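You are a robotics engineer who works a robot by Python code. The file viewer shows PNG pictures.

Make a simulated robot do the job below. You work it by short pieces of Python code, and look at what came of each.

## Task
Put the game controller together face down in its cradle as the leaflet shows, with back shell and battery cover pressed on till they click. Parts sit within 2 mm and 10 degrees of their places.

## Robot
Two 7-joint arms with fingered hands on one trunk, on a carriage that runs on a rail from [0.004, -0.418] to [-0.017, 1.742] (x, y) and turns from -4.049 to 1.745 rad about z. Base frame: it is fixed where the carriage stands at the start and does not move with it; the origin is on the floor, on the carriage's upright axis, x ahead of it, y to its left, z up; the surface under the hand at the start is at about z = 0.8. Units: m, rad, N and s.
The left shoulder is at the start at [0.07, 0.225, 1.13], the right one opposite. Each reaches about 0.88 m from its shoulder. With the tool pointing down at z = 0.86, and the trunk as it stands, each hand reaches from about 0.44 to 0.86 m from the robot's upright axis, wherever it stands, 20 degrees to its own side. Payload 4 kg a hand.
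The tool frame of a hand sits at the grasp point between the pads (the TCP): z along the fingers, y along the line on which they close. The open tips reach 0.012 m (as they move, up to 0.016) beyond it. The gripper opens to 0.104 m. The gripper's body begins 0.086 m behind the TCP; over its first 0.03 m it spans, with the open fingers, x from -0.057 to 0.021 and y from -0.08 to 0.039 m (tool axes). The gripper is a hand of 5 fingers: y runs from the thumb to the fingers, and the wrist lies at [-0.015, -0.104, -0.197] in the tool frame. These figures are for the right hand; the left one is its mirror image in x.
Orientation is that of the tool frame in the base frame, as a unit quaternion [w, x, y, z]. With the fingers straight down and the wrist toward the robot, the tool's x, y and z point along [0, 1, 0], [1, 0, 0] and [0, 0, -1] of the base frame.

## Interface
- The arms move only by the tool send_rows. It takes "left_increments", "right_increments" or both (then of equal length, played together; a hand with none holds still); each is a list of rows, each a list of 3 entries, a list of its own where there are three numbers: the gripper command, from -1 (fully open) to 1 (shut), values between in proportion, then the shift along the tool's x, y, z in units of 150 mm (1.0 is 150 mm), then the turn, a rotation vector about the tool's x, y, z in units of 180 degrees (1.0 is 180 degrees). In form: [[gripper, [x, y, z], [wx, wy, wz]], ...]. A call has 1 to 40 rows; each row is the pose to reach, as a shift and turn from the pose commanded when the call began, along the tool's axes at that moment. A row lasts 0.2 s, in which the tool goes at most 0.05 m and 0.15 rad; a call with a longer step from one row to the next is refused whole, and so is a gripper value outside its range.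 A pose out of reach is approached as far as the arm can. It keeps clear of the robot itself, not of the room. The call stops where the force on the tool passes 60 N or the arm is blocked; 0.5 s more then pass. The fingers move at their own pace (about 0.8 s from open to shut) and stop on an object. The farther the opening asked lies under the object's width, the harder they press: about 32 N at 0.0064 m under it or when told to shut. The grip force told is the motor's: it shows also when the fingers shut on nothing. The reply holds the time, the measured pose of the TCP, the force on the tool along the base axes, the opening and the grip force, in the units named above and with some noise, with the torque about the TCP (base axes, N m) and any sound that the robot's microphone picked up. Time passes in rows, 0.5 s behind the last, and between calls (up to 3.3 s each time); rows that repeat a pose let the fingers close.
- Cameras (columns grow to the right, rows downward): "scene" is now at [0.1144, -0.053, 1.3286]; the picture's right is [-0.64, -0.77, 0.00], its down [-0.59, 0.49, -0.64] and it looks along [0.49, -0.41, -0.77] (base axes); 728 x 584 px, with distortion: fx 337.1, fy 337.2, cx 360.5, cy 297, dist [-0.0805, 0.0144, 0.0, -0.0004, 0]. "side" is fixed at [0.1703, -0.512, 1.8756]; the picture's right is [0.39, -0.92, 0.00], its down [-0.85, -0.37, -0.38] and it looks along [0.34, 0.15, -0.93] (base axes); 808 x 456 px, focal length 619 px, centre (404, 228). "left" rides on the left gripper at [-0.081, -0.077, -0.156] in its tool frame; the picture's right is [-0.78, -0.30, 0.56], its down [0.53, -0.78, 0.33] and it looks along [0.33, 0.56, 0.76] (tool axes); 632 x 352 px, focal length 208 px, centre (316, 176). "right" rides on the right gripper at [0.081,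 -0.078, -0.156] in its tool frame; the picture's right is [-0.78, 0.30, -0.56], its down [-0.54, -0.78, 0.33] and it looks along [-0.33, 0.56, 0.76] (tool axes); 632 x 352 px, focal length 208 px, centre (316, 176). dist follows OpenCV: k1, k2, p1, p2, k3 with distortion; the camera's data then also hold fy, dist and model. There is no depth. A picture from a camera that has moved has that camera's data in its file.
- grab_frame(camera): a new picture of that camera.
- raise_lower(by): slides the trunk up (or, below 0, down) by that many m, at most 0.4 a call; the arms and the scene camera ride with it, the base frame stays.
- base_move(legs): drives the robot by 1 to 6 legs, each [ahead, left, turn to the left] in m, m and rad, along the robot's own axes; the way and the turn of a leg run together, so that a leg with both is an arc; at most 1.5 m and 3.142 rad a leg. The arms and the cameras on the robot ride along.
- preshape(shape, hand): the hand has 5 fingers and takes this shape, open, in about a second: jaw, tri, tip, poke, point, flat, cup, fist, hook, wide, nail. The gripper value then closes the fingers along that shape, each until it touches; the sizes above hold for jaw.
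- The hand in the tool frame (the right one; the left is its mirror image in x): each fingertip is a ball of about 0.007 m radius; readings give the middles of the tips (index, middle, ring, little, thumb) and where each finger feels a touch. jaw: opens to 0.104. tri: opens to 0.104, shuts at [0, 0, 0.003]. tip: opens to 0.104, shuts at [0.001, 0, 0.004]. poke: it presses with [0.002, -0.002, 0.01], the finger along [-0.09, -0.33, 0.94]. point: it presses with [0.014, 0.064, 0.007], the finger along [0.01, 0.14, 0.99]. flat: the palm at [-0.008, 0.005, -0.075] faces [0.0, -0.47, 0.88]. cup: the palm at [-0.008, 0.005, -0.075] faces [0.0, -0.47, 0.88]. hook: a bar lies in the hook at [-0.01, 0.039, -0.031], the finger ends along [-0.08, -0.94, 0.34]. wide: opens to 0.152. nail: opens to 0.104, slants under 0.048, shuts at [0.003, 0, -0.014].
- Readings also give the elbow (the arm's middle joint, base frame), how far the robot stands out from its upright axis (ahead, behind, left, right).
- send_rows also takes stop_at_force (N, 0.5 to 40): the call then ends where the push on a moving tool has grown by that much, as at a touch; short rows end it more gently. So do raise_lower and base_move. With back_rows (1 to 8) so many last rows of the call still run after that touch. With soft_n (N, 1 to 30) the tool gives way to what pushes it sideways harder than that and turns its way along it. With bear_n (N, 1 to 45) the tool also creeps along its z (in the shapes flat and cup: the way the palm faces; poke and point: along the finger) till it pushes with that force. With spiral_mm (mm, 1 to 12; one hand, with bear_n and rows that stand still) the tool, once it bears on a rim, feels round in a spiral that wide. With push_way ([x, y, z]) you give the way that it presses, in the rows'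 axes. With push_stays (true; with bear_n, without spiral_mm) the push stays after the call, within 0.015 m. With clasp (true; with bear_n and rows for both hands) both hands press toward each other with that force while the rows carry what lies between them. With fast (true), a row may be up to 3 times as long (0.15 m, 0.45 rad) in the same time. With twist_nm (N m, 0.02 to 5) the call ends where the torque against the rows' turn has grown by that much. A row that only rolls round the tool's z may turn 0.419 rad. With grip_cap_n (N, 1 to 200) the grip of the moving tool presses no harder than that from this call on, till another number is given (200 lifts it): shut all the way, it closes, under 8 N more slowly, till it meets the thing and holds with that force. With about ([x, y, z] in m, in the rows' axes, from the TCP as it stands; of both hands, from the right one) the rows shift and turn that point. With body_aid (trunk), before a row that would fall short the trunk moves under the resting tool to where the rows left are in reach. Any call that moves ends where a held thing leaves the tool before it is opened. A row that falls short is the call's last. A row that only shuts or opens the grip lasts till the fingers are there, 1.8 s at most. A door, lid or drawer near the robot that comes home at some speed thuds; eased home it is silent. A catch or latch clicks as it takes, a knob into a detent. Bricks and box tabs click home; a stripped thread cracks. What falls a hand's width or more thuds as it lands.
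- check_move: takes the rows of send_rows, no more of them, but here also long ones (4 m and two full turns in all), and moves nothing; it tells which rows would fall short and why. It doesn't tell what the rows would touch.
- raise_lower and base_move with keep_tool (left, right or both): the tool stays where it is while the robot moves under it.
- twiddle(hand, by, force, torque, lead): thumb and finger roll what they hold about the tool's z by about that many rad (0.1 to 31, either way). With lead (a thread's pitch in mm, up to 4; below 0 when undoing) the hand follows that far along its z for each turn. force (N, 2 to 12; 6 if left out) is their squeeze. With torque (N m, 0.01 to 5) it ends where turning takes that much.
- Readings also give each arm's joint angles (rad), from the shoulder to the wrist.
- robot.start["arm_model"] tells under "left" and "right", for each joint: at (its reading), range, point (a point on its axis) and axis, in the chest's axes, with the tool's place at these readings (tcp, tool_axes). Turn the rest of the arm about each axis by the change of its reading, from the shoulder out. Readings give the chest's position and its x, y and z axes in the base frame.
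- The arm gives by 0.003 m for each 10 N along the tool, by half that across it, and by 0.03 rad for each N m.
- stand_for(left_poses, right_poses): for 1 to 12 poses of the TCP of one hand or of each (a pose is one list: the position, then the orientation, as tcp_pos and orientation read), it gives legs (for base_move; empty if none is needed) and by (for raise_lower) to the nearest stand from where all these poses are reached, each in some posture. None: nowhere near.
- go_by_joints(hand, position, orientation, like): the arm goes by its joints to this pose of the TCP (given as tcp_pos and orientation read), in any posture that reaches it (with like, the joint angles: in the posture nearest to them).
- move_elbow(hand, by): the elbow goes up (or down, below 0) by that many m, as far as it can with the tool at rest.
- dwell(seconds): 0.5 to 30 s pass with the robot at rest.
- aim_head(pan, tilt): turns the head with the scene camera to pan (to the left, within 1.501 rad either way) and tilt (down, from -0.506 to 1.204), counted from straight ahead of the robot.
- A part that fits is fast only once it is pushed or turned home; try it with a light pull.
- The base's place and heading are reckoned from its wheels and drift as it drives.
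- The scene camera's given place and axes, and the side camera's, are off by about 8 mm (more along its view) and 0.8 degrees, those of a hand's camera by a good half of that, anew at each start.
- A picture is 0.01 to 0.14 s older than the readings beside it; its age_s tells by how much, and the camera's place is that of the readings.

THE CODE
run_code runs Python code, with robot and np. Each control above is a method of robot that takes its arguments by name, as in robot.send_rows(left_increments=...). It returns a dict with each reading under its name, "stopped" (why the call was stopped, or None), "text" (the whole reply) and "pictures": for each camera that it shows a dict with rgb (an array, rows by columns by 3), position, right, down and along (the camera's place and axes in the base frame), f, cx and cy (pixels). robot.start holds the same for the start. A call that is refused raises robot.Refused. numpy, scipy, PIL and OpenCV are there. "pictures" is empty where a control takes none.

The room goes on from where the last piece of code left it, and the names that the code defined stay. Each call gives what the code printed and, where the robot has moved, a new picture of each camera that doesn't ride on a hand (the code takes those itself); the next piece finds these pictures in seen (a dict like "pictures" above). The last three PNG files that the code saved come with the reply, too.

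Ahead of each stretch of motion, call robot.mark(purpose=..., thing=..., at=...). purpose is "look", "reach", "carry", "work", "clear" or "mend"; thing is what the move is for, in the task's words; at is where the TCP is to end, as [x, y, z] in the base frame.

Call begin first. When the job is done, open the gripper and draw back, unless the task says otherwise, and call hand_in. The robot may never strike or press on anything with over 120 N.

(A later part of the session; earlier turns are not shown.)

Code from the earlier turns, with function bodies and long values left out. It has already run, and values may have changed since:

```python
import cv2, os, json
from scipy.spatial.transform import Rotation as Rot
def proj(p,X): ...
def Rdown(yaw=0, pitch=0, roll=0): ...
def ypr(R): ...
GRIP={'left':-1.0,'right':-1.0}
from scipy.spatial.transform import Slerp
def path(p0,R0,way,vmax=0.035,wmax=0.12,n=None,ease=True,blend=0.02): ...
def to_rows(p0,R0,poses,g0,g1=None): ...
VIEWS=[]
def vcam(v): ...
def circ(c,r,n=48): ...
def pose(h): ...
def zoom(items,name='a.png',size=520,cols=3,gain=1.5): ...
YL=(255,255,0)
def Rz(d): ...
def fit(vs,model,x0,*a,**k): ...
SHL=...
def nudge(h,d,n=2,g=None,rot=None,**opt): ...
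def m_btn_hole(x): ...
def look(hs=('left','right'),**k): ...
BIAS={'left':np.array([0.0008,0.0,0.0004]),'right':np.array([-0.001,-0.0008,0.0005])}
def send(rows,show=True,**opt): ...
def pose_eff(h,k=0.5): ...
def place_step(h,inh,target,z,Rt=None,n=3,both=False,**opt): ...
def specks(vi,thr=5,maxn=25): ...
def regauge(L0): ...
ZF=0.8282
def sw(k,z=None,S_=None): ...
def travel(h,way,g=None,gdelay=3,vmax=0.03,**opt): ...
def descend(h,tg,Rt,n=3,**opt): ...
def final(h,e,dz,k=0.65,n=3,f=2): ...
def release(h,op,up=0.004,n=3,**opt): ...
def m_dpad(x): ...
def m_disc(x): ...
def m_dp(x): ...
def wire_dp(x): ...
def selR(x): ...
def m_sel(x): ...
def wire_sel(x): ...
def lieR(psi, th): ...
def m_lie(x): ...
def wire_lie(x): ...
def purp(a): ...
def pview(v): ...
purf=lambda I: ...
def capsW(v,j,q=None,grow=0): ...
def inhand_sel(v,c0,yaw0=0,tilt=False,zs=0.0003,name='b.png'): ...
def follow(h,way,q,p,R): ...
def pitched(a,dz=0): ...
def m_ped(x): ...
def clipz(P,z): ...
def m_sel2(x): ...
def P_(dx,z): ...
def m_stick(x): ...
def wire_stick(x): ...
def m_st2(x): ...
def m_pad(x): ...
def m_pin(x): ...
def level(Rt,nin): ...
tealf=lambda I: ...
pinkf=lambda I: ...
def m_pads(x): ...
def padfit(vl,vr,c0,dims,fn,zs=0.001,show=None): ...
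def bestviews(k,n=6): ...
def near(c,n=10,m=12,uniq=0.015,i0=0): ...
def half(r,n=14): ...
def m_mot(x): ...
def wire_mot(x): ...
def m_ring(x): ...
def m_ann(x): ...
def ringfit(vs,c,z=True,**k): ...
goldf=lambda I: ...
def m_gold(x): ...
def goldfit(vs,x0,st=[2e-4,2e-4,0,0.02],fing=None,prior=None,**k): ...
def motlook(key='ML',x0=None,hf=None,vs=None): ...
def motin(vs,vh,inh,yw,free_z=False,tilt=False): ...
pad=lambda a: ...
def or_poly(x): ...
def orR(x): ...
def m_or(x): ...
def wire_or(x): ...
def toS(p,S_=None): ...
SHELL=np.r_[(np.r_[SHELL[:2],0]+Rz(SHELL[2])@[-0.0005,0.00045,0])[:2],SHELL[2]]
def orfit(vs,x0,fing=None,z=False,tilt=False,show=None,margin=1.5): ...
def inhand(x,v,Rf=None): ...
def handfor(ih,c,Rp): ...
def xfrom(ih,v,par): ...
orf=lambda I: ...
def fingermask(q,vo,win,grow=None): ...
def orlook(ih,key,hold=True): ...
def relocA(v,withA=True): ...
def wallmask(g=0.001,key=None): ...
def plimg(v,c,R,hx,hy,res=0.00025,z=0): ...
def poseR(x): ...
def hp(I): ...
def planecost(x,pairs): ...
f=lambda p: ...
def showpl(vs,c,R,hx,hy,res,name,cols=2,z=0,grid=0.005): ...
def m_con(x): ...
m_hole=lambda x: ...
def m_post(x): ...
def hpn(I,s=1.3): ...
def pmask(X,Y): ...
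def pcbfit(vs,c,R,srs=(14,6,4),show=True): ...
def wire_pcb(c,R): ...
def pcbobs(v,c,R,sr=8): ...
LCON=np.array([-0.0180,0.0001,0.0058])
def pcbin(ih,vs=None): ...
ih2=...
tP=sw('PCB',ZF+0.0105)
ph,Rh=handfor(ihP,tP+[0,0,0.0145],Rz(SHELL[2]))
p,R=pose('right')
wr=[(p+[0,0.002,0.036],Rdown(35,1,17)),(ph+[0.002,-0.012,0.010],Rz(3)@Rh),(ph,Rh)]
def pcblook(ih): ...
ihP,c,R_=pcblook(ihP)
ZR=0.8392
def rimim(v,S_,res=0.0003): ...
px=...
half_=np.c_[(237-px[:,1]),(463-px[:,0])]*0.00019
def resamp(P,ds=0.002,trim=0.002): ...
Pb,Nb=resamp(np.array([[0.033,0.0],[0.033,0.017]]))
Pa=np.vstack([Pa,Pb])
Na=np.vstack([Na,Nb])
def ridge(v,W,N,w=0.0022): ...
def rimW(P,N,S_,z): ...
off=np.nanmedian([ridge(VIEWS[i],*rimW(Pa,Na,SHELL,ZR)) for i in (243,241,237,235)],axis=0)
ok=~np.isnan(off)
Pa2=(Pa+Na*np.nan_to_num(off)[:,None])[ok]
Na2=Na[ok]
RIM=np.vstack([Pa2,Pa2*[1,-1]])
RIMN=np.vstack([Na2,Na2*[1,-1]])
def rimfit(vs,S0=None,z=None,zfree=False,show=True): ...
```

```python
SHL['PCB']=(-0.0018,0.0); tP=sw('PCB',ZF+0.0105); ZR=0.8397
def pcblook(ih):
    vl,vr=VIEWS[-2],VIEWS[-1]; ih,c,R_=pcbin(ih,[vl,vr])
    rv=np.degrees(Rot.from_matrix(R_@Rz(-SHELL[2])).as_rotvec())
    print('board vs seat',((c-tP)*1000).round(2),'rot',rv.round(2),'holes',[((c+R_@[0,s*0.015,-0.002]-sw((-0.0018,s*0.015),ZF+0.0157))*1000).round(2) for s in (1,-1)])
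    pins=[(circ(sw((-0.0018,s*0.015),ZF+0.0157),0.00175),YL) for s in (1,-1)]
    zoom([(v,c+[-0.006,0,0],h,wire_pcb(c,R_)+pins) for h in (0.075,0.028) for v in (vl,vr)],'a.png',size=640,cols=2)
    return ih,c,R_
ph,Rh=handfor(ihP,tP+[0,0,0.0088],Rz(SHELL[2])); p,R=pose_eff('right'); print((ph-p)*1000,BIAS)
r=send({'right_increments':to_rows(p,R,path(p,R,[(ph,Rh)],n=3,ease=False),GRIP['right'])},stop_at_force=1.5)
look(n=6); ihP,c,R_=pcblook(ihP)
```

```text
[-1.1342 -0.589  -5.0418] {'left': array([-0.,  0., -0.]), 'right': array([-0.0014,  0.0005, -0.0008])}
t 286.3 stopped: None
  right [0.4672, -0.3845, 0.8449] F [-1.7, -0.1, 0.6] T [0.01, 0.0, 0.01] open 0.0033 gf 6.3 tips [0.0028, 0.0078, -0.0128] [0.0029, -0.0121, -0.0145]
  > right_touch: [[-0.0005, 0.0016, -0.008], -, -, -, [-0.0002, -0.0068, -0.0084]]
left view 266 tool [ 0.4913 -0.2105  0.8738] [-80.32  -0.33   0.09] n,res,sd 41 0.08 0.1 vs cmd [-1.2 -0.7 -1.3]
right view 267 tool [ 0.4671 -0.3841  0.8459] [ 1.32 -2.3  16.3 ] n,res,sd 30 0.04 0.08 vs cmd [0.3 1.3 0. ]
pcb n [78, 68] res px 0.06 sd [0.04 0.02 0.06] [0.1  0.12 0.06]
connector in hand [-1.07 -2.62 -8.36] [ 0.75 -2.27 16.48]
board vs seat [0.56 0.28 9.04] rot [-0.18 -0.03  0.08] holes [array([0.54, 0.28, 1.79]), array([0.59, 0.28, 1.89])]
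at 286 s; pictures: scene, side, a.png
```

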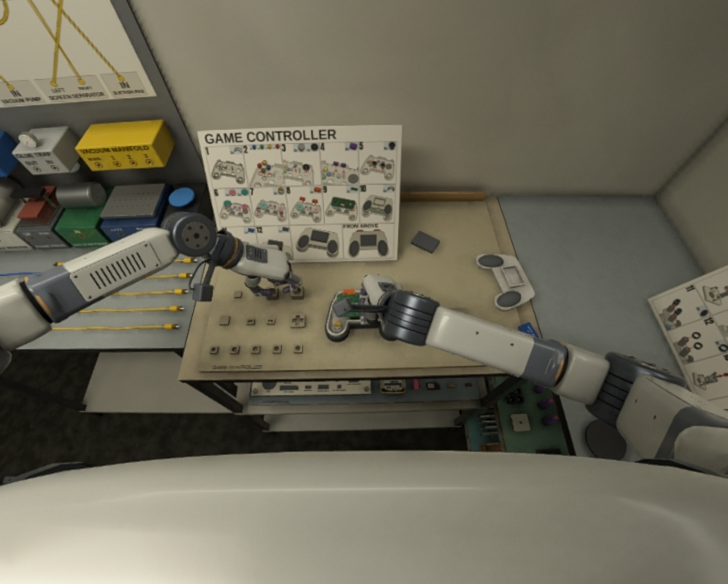

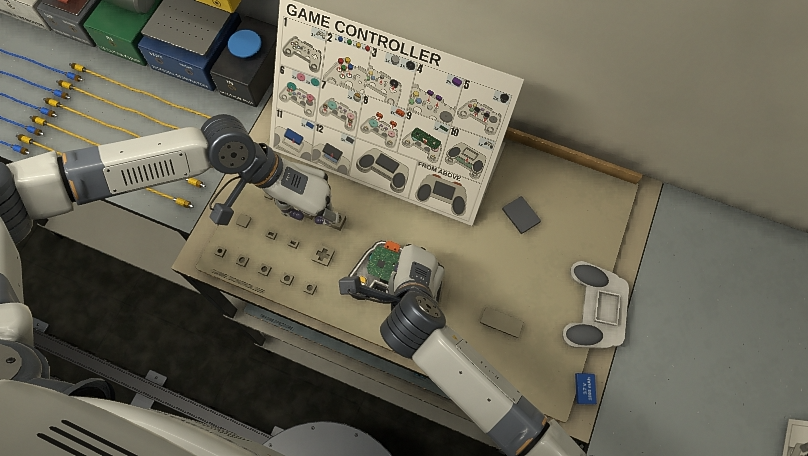

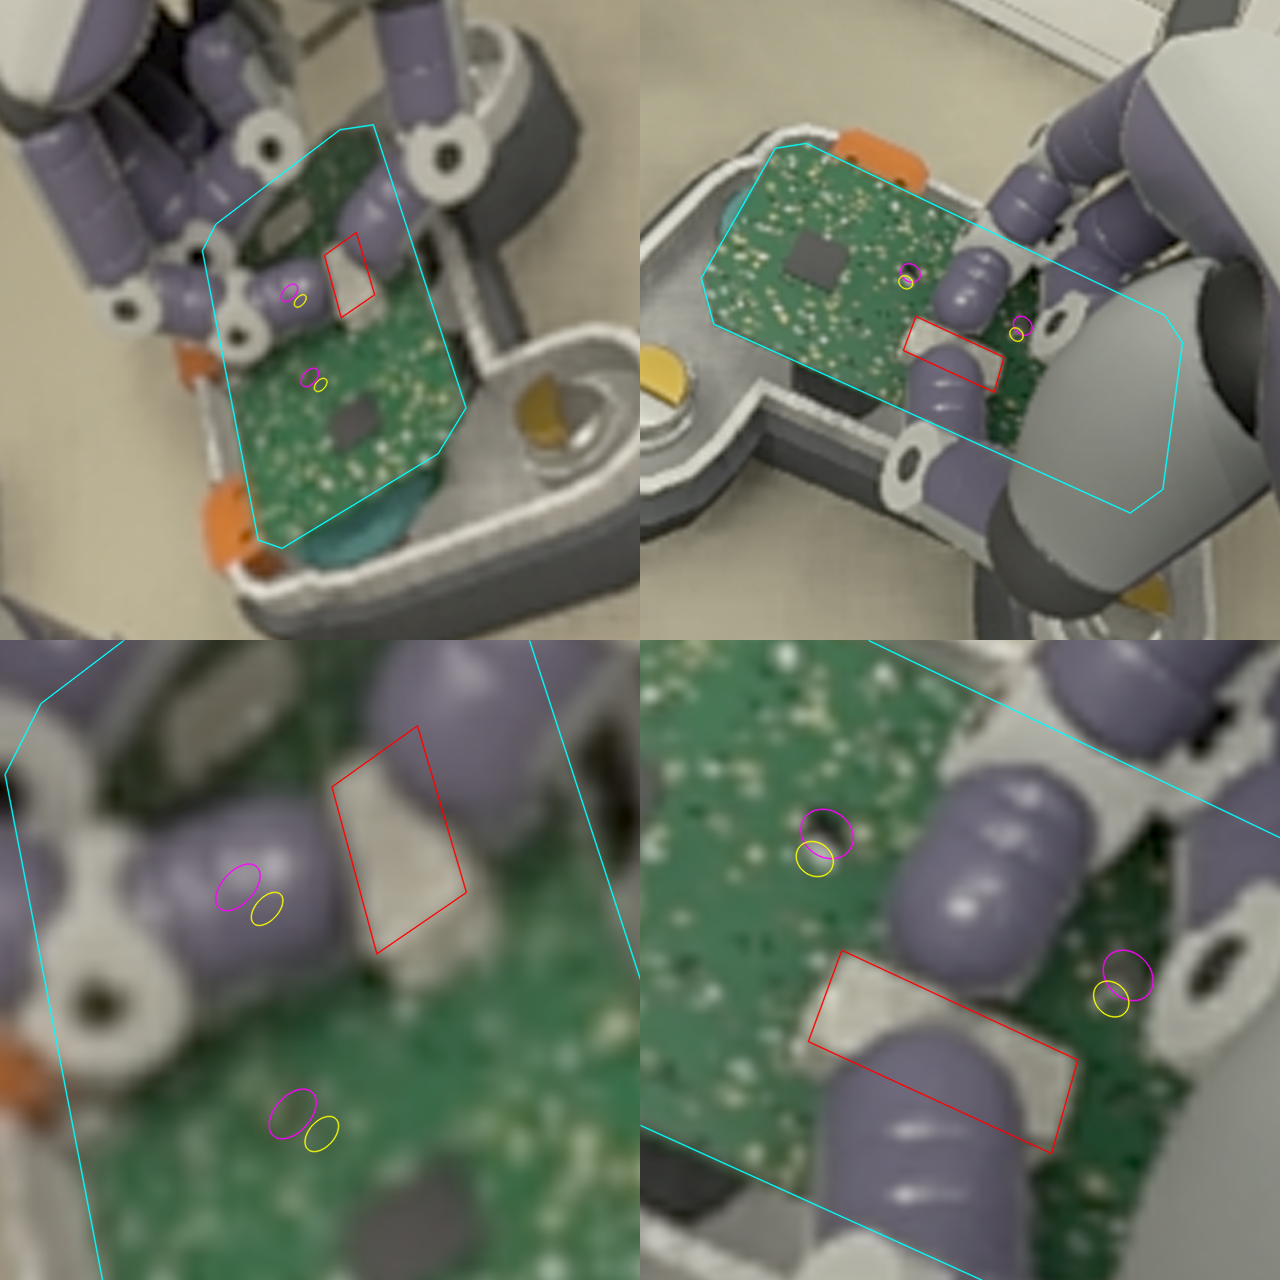

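```python
p,R=pose('right'); d=np.array([-0.00045,-0.00025,0]); D=0.0086
r=send({'right_increments':to_rows(p,R,[(p+d+[0,0,-dz*D],R) for dz in (0.03,0.17,0.33,0.55,0.8,1)],GRIP['right'])},stop_at_force=1.5)
look(n=6); ihP,c,R_=pcblook(ihP)
```

```text
t 287.9 stopped: stopped in row 5 (right hand): the force on the tool changed by as much as was asked; the commanded pose now lies on the row's line, as far along as the tool got
  right [0.4666, -0.3848, 0.8417] F [0.0, -0.3, 0.9] T [0.02, -0.04, 0.02] open 0.0026 gf 5.8 tips [0.004, 0.0073, -0.0138] [0.0042, -0.0125, -0.0134]
  > right_touch: [[0.0006, 0.0018, -0.0081], -, -, -, [-0.0001, -0.0072, -0.0067]]
  > stopped in row 5 (right hand): the force on the tool changed by as much as was asked; the commanded pose now lies on the row's line, as far along as the tool got
left view 268 tool [ 0.4912 -0.2105  0.8738] [-80.33  -0.33   0.06] n,res,sd 41 0.07 0.1 vs cmd [-1.3 -0.7 -1.3]
right view 269 tool [ 0.466  -0.385   0.8418] [ 1.33 -2.3  16.27] n,res,sd 31 0.05 0.08 vs cmd [ 0. -0. -0.]
pcb n [75, 63] res px 0.05 sd [0.04 0.02 0.06] [0.1  0.15 0.06]
connector in hand [-0.4  -3.96 -8.1 ] [ 8.43 11.12 20.74]
board vs seat [-1.16 -2.42  9.28] rot [ -3.25 -13.77  -7.21] holes [array([ 1.27, -2.69,  1.49]), array([-2.67, -2.44,  2.79])]
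at 288 s; pictures: scene, side, a.png
```

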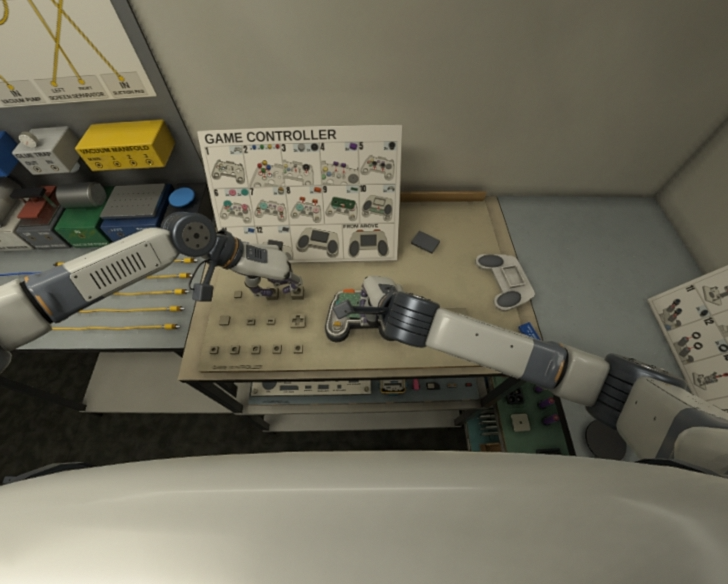

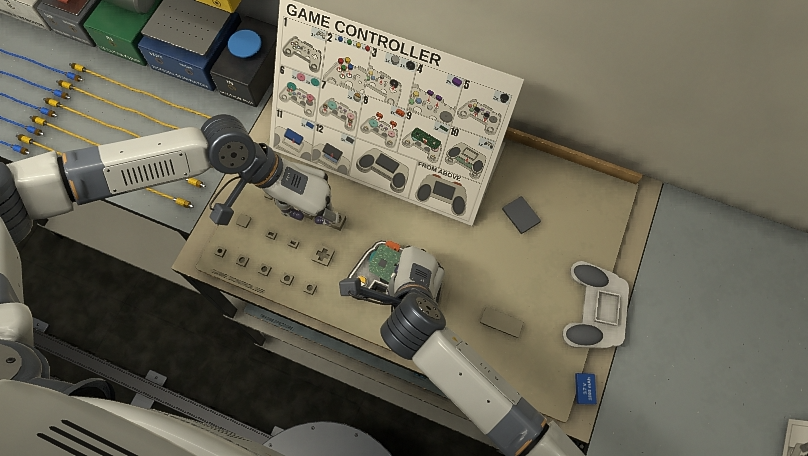

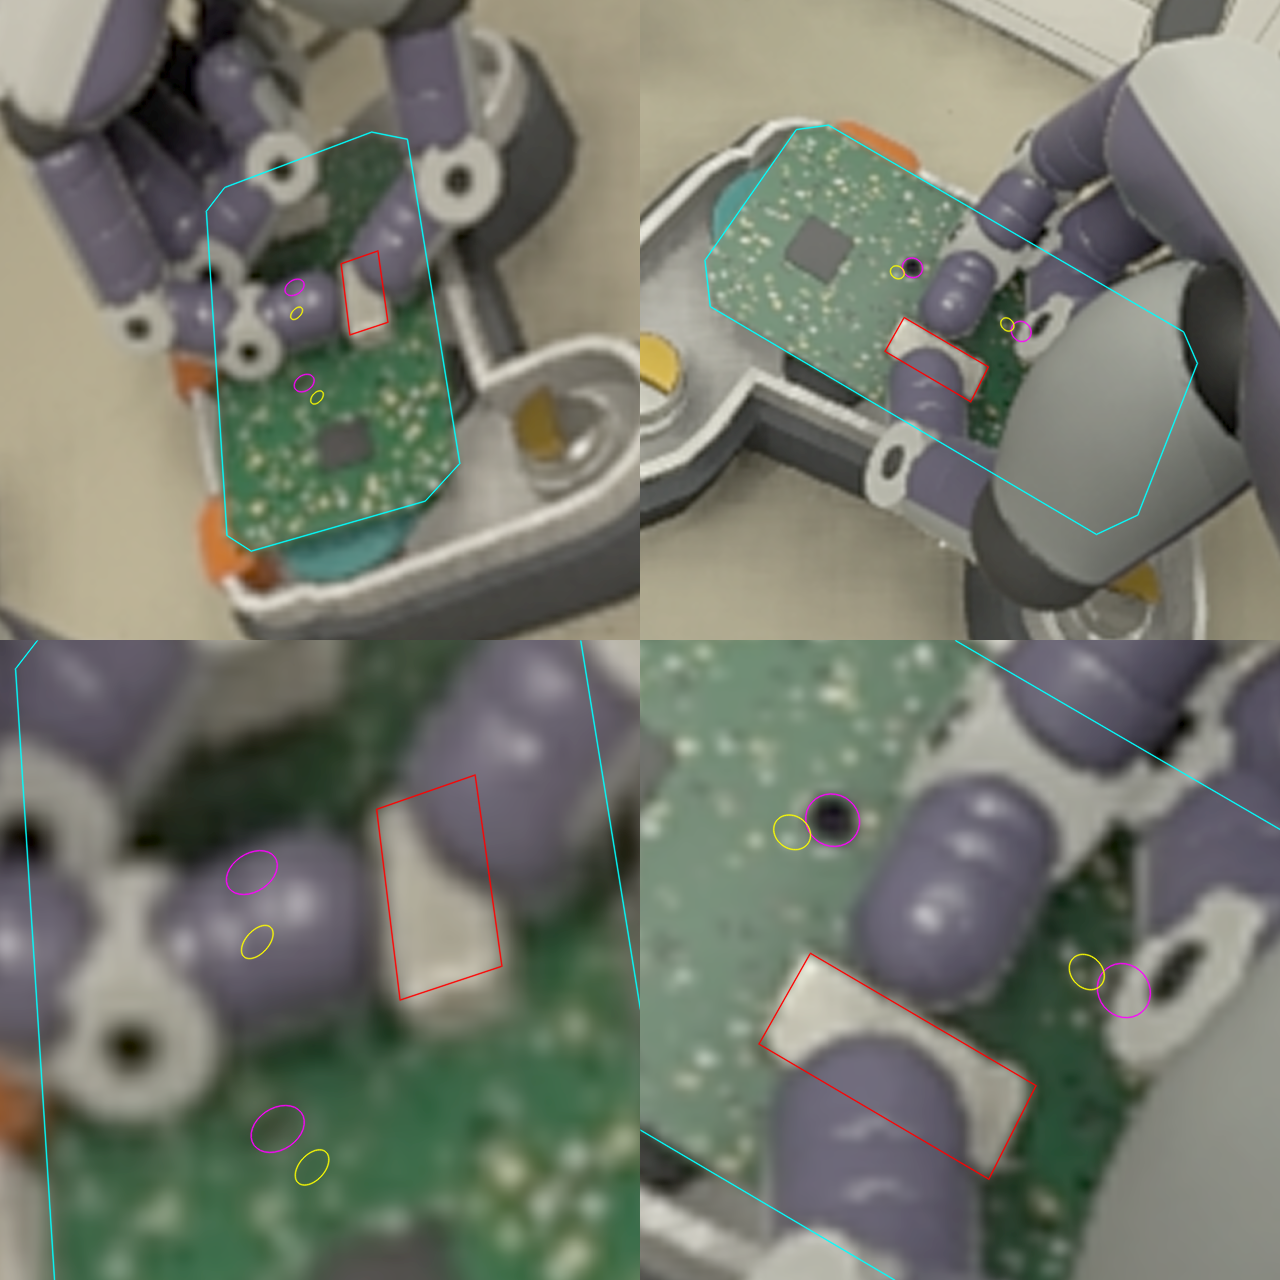

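```python
robot.mark(purpose='mend',thing='circuit board',at=[float(a) for a in handfor(ihP,tP,Rz(SHELL[2]))[0]])
p,R=pose('right'); c0,R0=p+R@ihP[0],R@ihP[1]; sl=Slerp([0,1],Rot.from_matrix([R0,Rz(SHELL[2])])); c1=tP+[0,0,0.0100]
ps=[handfor(ihP,c0+(c1-c0)*s+[0,0,up],sl(s).as_matrix()) for s,up in ((0.05,0.0015),(0.3,0.002),(0.6,0.0016),(0.87,0.0007),(1,0))]
print(ps[-1][0],ypr(ps[-1][1]))
r=send({'right_increments':to_rows(p,R,ps,GRIP['right'])})
look(n=6); ihP,c,R_=pcblook(ihP)
```

```text
[ 0.4656 -0.3842  0.8464] [ 8.9234 11.1158 20.7437]
t 289.3 stopped: None
  right [0.465, -0.3849, 0.8467] F [-0.9, -0.5, -0.4] T [-0.01, -0.01, 0.01] open 0.0029 gf 5.9 tips [0.0034, 0.0069, -0.0128] [0.0032, -0.0117, -0.0138]
  > right_touch: [[0.0, 0.0022, -0.008], -, -, -, [0.0001, -0.0078, -0.0065]]
left view 270 tool [ 0.4914 -0.2104  0.8739] [-80.35  -0.32   0.04] n,res,sd 42 0.07 0.1 vs cmd [-1.1 -0.6 -1.2]
right view 271 tool [ 0.4659 -0.3843  0.8475] [ 8.83 11.   21.16] n,res,sd 23 0.1 0.07 vs cmd [ 0.3 -0.   1. ]
pcb n [73, 66] res px 0.06 sd [0.04 0.02 0.08] [0.11 0.12 0.05]
connector in hand [-0.47 -3.07 -8.17] [ 2.36  3.06 19.09]
board vs seat [0.01 1.87 8.41] rot [1.24 8.11 5.72] holes [array([-1.74,  1.81,  1.68]), array([1.19, 1.99, 0.79])]
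at 289 s; pictures: scene, side, a.png
```

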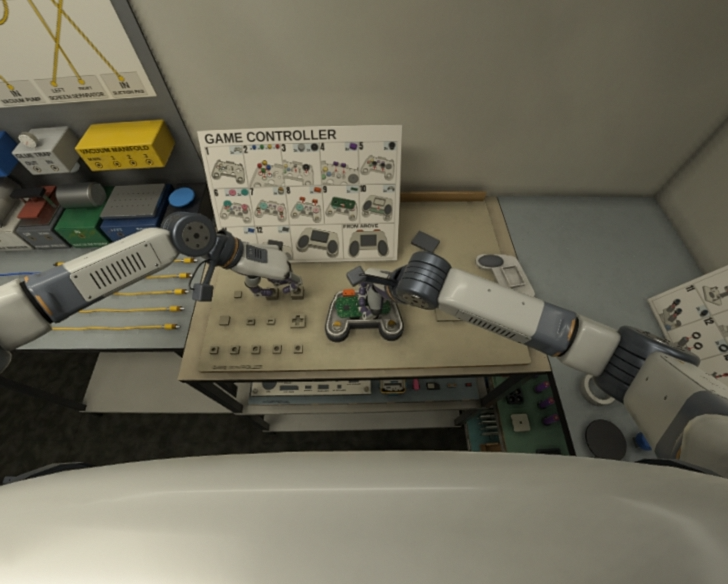

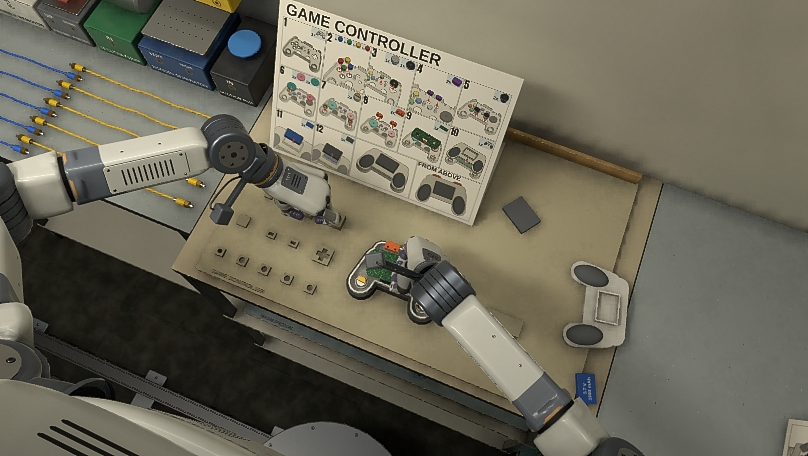

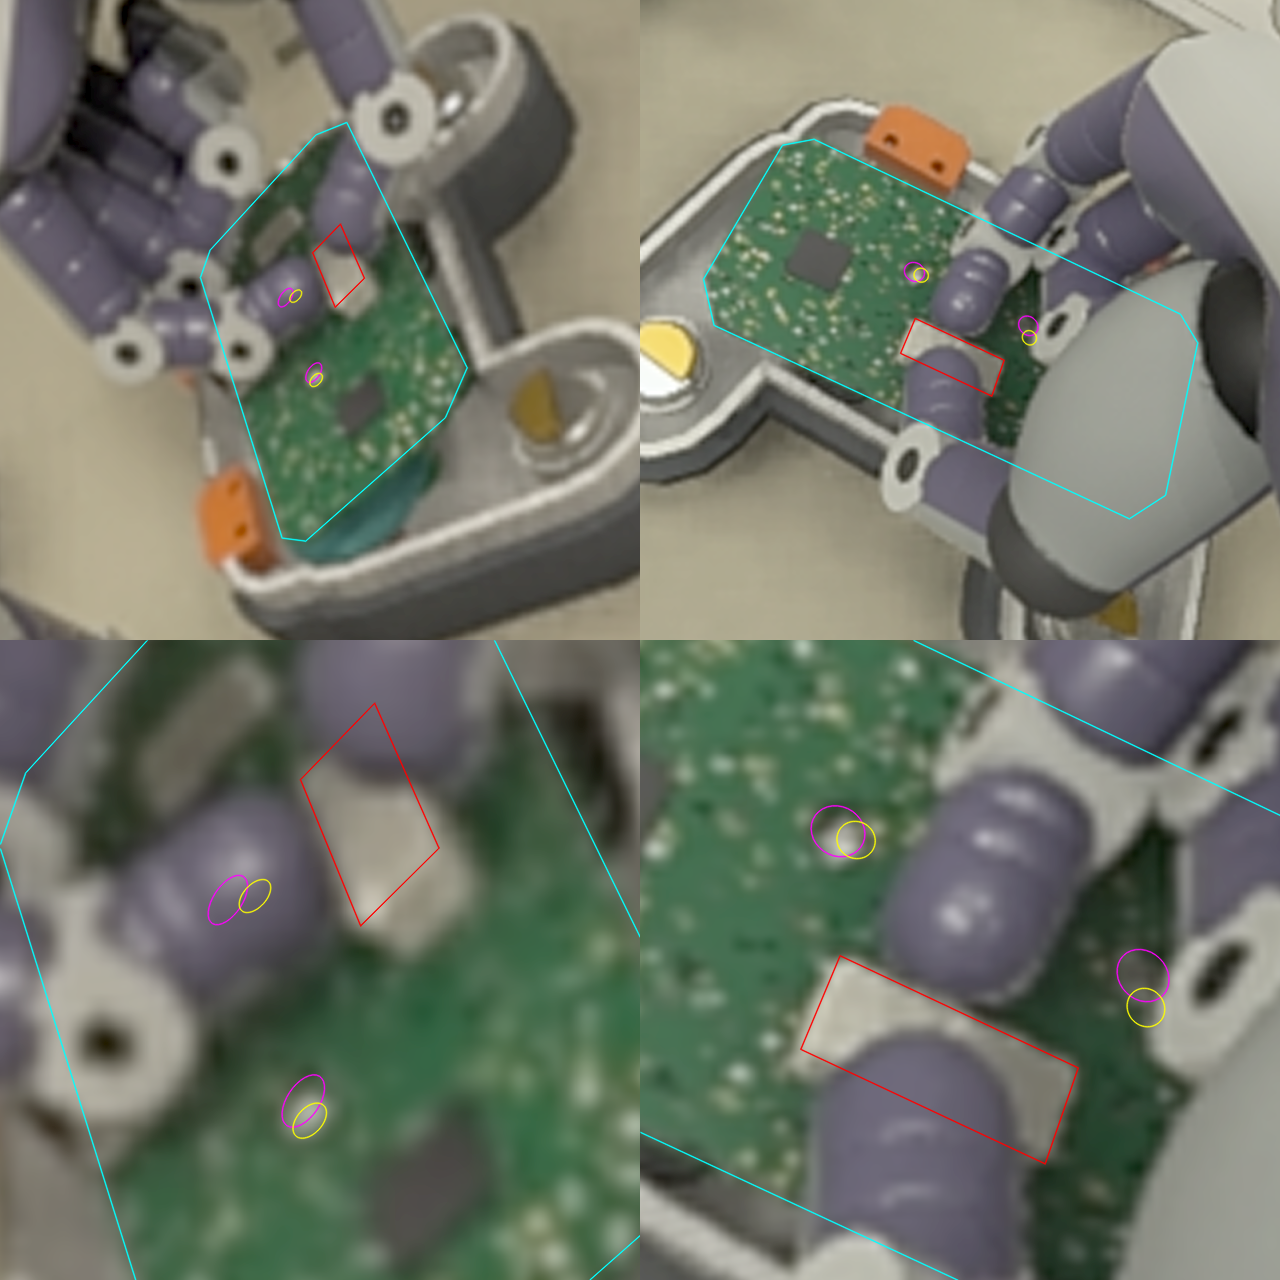

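```python
p,R=pose('right'); Rg=Rdown(1.9,1.5,18.4).T; ihg=(np.array([-0.55,-2.95,-8.2])*1e-3-Rg@LCON,Rg)
ph,Rh=handfor(ihg,tP+[0,0,0.0102],Rz(SHELL[2])); print(ph,ypr(Rh))
ps=path(p,R,[(ph,Rh)],n=3,ease=False); ps=[(a+[0,0,u],b) for (a,b),u in zip(ps,(0.001,0.0008,0))]
r=send({'right_increments':to_rows(p,R,ps,GRIP['right'])})
look(n=6); ihP,c,R_=pcblook(ihP)
```

```text
[ 0.4663 -0.3846  0.847 ] [ 2.39  1.5  18.4 ]
t 290.3 stopped: None
  right [0.4658, -0.3862, 0.8461] F [0.4, -0.5, -0.5] T [-0.03, 0.02, -0.06] open 0.0029 gf 5.9 tips [0.0034, 0.0069, -0.0128] [0.0032, -0.0122, -0.0148]
  > right_touch: [[0.001, 0.0021, -0.007], -, -, -, [0.001, -0.0068, -0.0069]]
left view 272 tool [ 0.4912 -0.2106  0.874 ] [-80.31  -0.34   0.05] n,res,sd 44 0.08 0.09 vs cmd [-1.3 -0.8 -1.1]
right view 273 tool [ 0.4666 -0.3853  0.8466] [ 2.36  1.55 18.14] n,res,sd 30 0.05 0.08 vs cmd [ 0.6 -0.8  0.6]
pcb n [75, 66] res px 0.06 sd [0.04 0.02 0.07] [0.1  0.13 0.05]
connector in hand [-0.49 -2.86 -8.26] [ 1.71  1.08 18.92]
board vs seat [ 0.35 -0.69  9.74] rot [-0.79  0.44  0.18] holes [array([ 0.28, -0.72,  2.33]), array([ 0.38, -0.72,  2.74])]
at 290 s; pictures: scene, side, a.png
```

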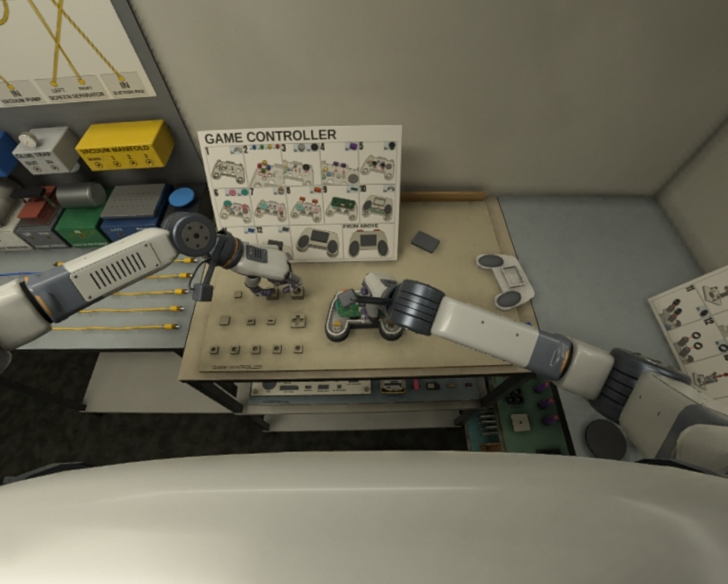

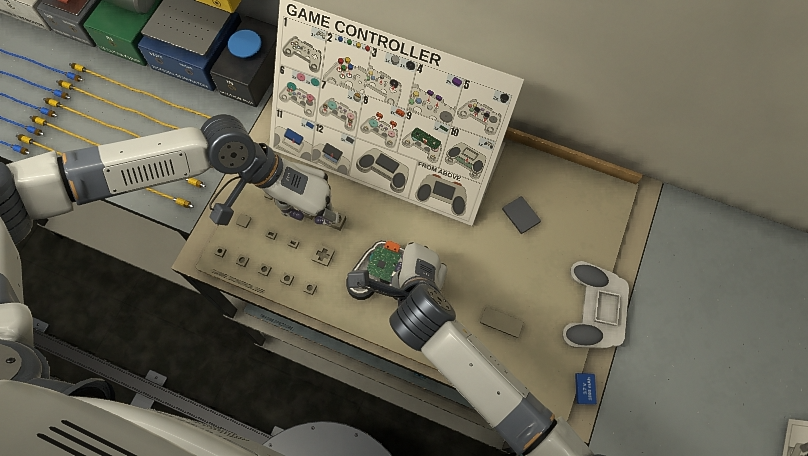

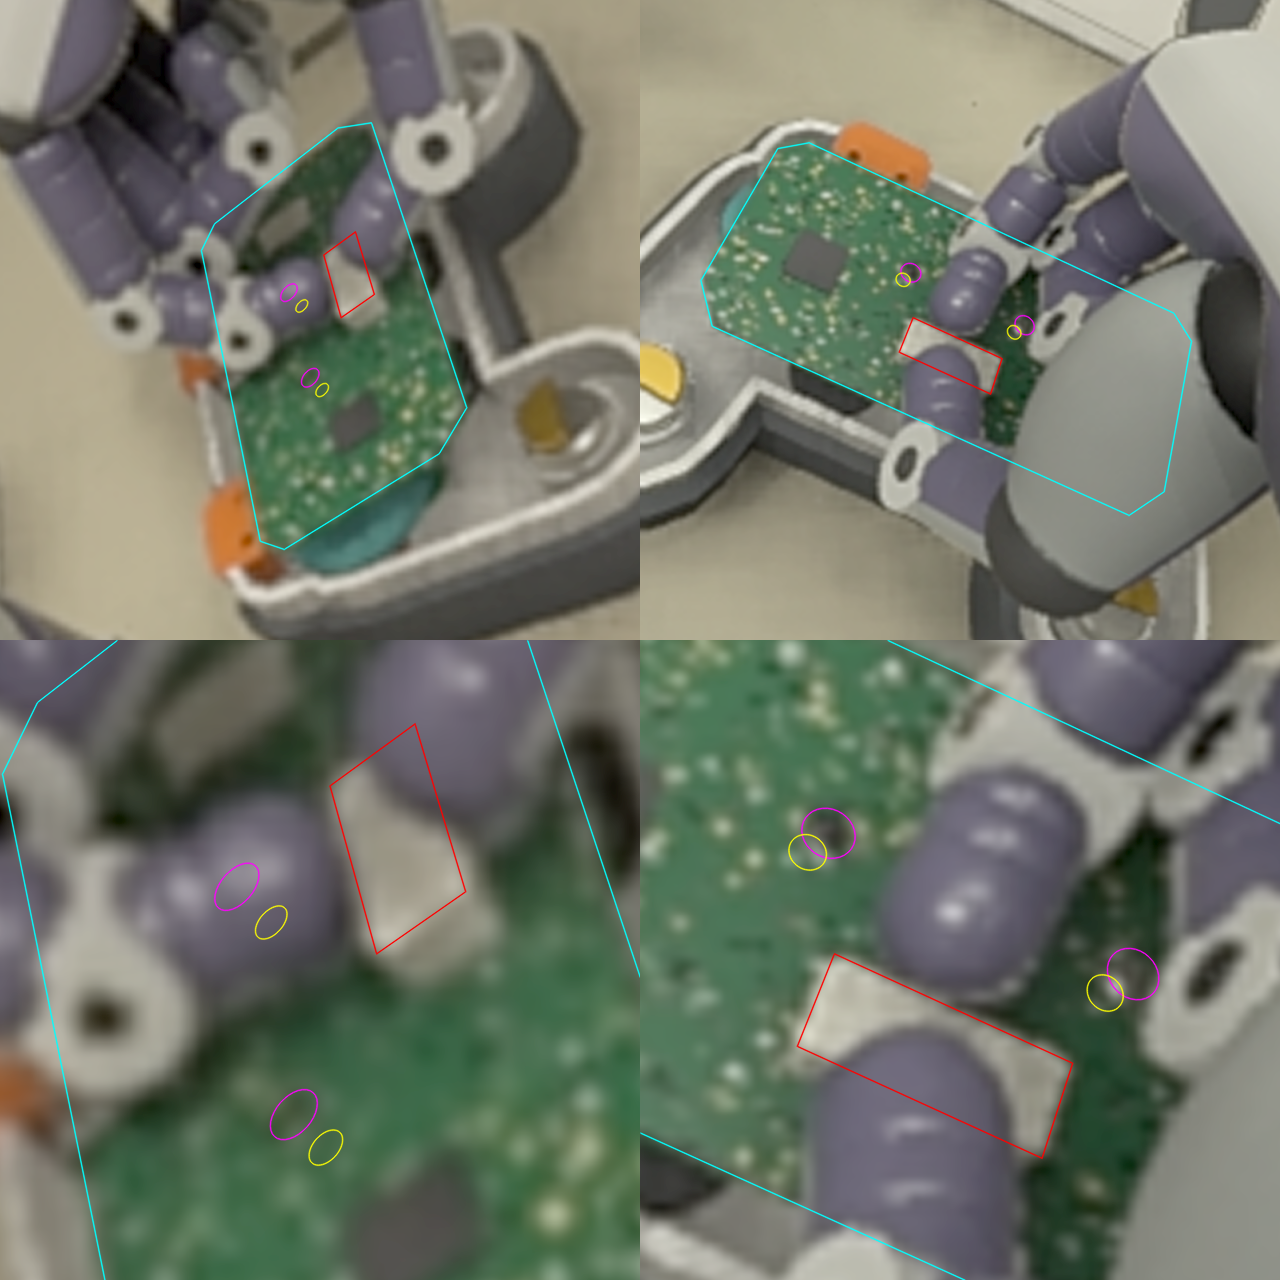

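```python
def rimrel(ids): return rimfit([VIEWS[i] for i in ids],show=False)[:3]
sh=[]
for ids in ([188],[189],[188,189],[235],[237],[241],[243],[229],[243,242,229,228]):
    S_=rimrel(ids); o=[]
    for s in (1,-1):
        y=fit([VIEWS[i] for i in ids],m_post,np.r_[sw((-0.0018,s*0.015),ZF+0.0158,S_),0.00175,0.0073,0.0034],[2e-4,2e-4,0,0,0,0],iters=12,margin=1.5,verbose=False); o.append(toS(y[:3],S_)[:2]*1000)
    print(ids,'rim',((S_[:2]-SHELL[:2])*1000).round(2),round(S_[2],2),'posts in rim frame',np.round(o,2).tolist())
for ids in ([265],[267],[269],[271],[273],[264],[272],[265,264],[273,272]):
    S_=rimrel(ids); print(ids,'rim',((S_[:2]-SHELL[:2])*1000).round(2),round(S_[2],2))
```

```text
[188] rim [ 0.46 -0.9 ] 0.35 posts in rim frame [[-1.99, 15.62], [-1.88, -14.49]]
[189] rim [ 0.45 -0.91] 0.34 posts in rim frame [[-1.99, 15.59], [-1.92, -14.5]]
[188, 189] rim [ 0.46 -0.91] 0.34 posts in rim frame [[-2.0, 15.62], [-1.9, -14.49]]
[235] rim [-0.17 -0.33] 0.39 posts in rim frame [[-1.96, 15.61], [-1.83, -14.63]]
[237] rim [-0.09 -0.21] 0.37 posts in rim frame [[-1.99, 15.34], [-1.94, -14.69]]
[241] rim [-0.18 -0.21] 0.33 posts in rim frame [[-1.87, 15.31], [-1.93, -14.69]]
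[243] rim [-0.13 -0.21] 0.34 posts in rim frame [[-1.87, 15.36], [-1.8, -14.65]]
[229] rim [ 0.23 -0.21] 0.4 posts in rim frame [[-1.84, 15.38], [-1.97, -14.92]]
[243, 242, 229, 228] rim [ 0.02 -0.29] 0.39 posts in rim frame [[-1.93, 15.48], [-1.91, -14.66]]
[265] rim [ 0.18 -0.39] 0.53
[267] rim [ 0.12 -0.39] 0.49
[269] rim [ 0.09 -0.42] 0.42
[271] rim [ 0.05 -0.38] 0.45
[273] rim [ 0.1  -0.33] 0.49
[264] rim [-0.15 -0.76] 0.22
[272] rim [ 0.04 -0.9 ] 0.28
[265, 264] rim [ 0.14 -0.47] 0.49
[273, 272] rim [ 0.06 -0.53] 0.4
at 290 s; pictures: none, as the robot has not moved
```

```python
tP=sw((-0.00185,-0.00022),ZF+0.0105)
def pstep(dz,k=0.8,n=2,f=1.2):
    global ihP,c,R_
    e=tP-c; d=np.r_[k*e[:2],-dz]; r=nudge('right',d,n=n,stop_at_force=f); look(n=6); ihP,c,R_=pcblook(ihP); return r
r=pstep(0.0012)
```

```text
t 291.0 stopped: None
  right [0.4665, -0.3865, 0.8434] F [0.4, -0.7, -0.5] T [-0.01, -0.04, -0.02] open 0.0029 gf 5.7 tips [0.0034, 0.0069, -0.0128] [0.0032, -0.0122, -0.0148]
  > right_touch: [[0.0003, 0.0027, -0.007], -, -, -, [-0.0003, -0.0078, -0.007]]
left view 274 tool [ 0.4913 -0.2105  0.8738] [-80.31  -0.33   0.08] n,res,sd 44 0.09 0.09 vs cmd [-1.2 -0.7 -1.3]
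right view 275 tool [ 0.4667 -0.3853  0.8452] [ 2.36  1.61 18.13] n,res,sd 29 0.06 0.09 vs cmd [ 1.  -1.1  0.4]
pcb n [77, 66] res px 0.06 sd [0.04 0.02 0.07] [0.1  0.13 0.05]
connector in hand [-0.54 -2.8  -8.13] [ 1.64  1.33 18.93]
board vs seat [ 0.6  -0.44  8.27] rot [-0.82  0.25  0.25] holes [array([ 0.48, -0.69,  0.86]), array([ 0.61, -0.69,  1.28])]
at 291 s; pictures: scene, side, a.png
```

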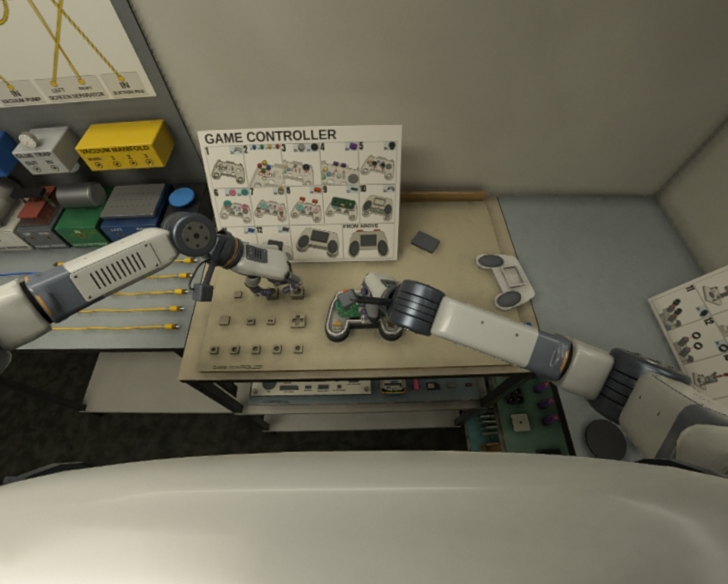

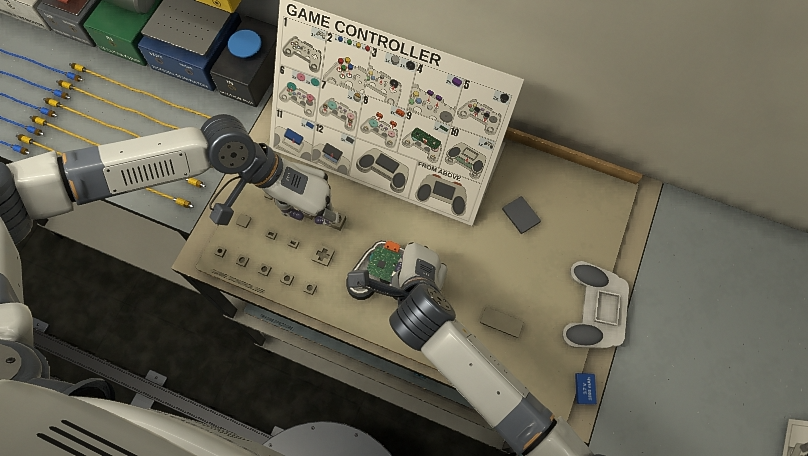

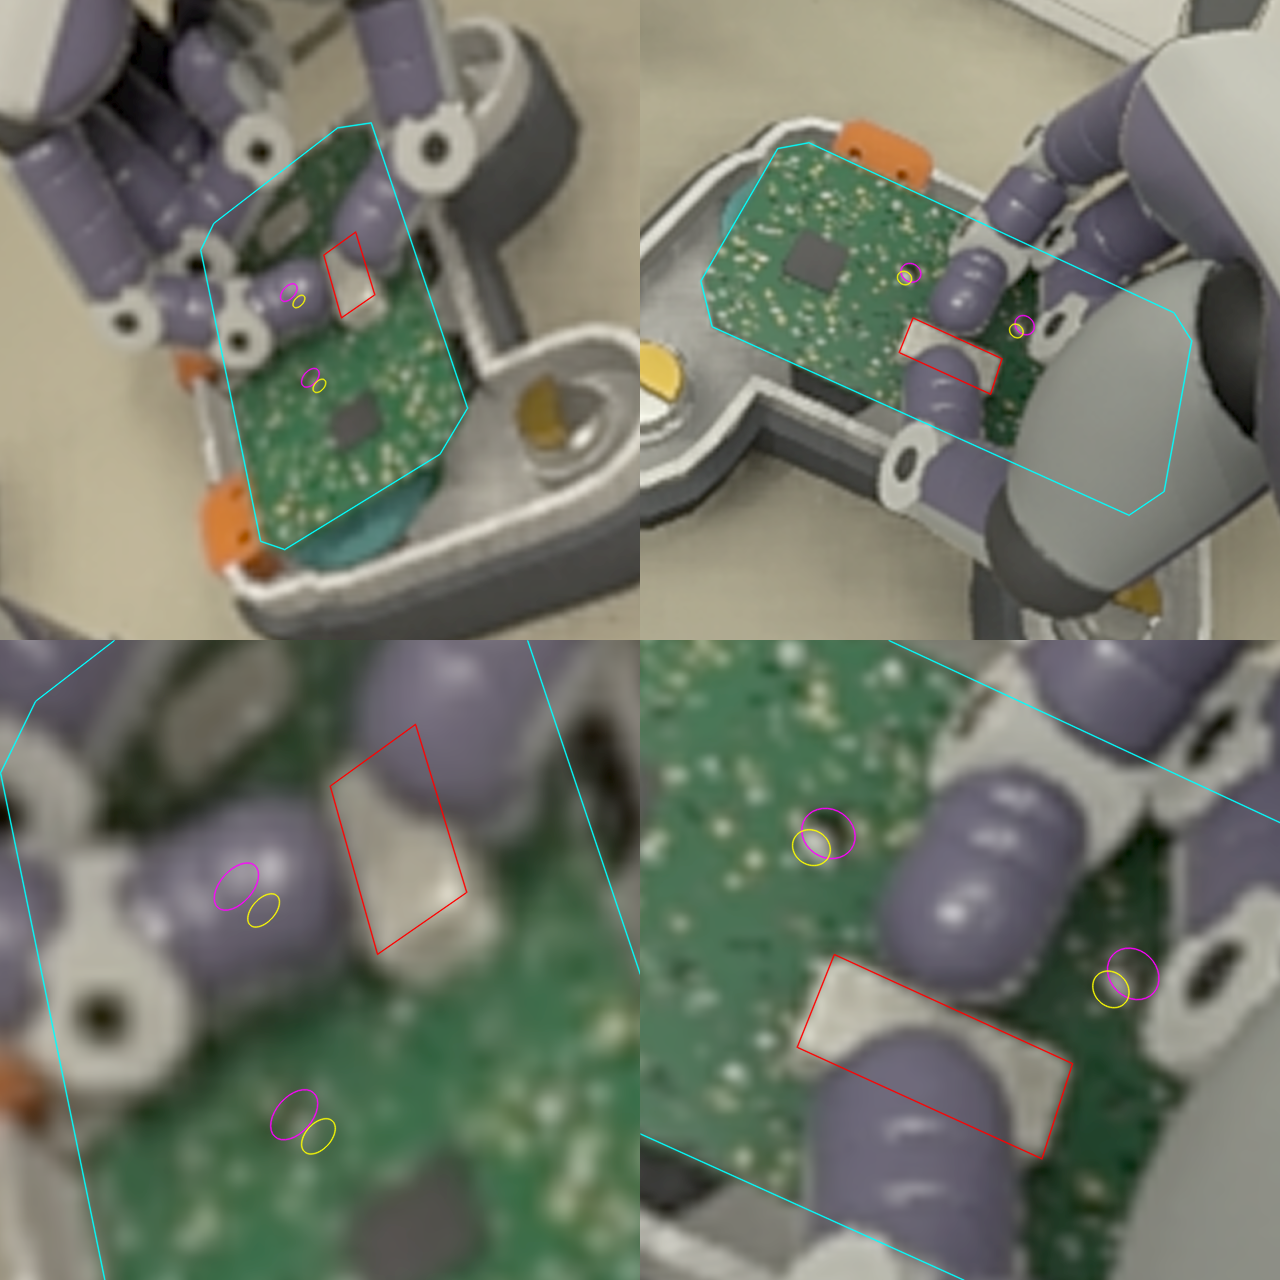

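```python
r=pstep(0.0,k=0.9)
```

```text
t 291.6 stopped: None
  right [0.4649, -0.3854, 0.8444] F [0.2, -0.6, -0.7] T [0.03, -0.02, -0.01] open 0.0029 gf 6.4 tips [0.0034, 0.0069, -0.0128] [0.0032, -0.0122, -0.0148]
  > right_touch: [[0.0007, 0.0016, -0.0071], -, -, -, [0.0, -0.0065, -0.0072]]
left view 276 tool [ 0.4913 -0.2104  0.8739] [-80.34  -0.34   0.06] n,res,sd 42 0.08 0.1 vs cmd [-1.2 -0.6 -1.2]
right view 277 tool [ 0.4656 -0.3842  0.8449] [ 2.36  1.6  18.14] n,res,sd 24 0.04 0.09 vs cmd [ 0.4 -0.4  0.1]
pcb n [77, 66] res px 0.05 sd [0.04 0.02 0.07] [0.1  0.12 0.05]
connector in hand [-0.48 -2.89 -8.22] [ 1.72  1.28 19.01]
board vs seat [-0.63  0.66  8.06] rot [-0.89  0.29  0.18] holes [array([-0.74,  0.41,  0.63]), array([-0.64,  0.41,  1.09])]
at 292 s; pictures: scene, side, a.png
```

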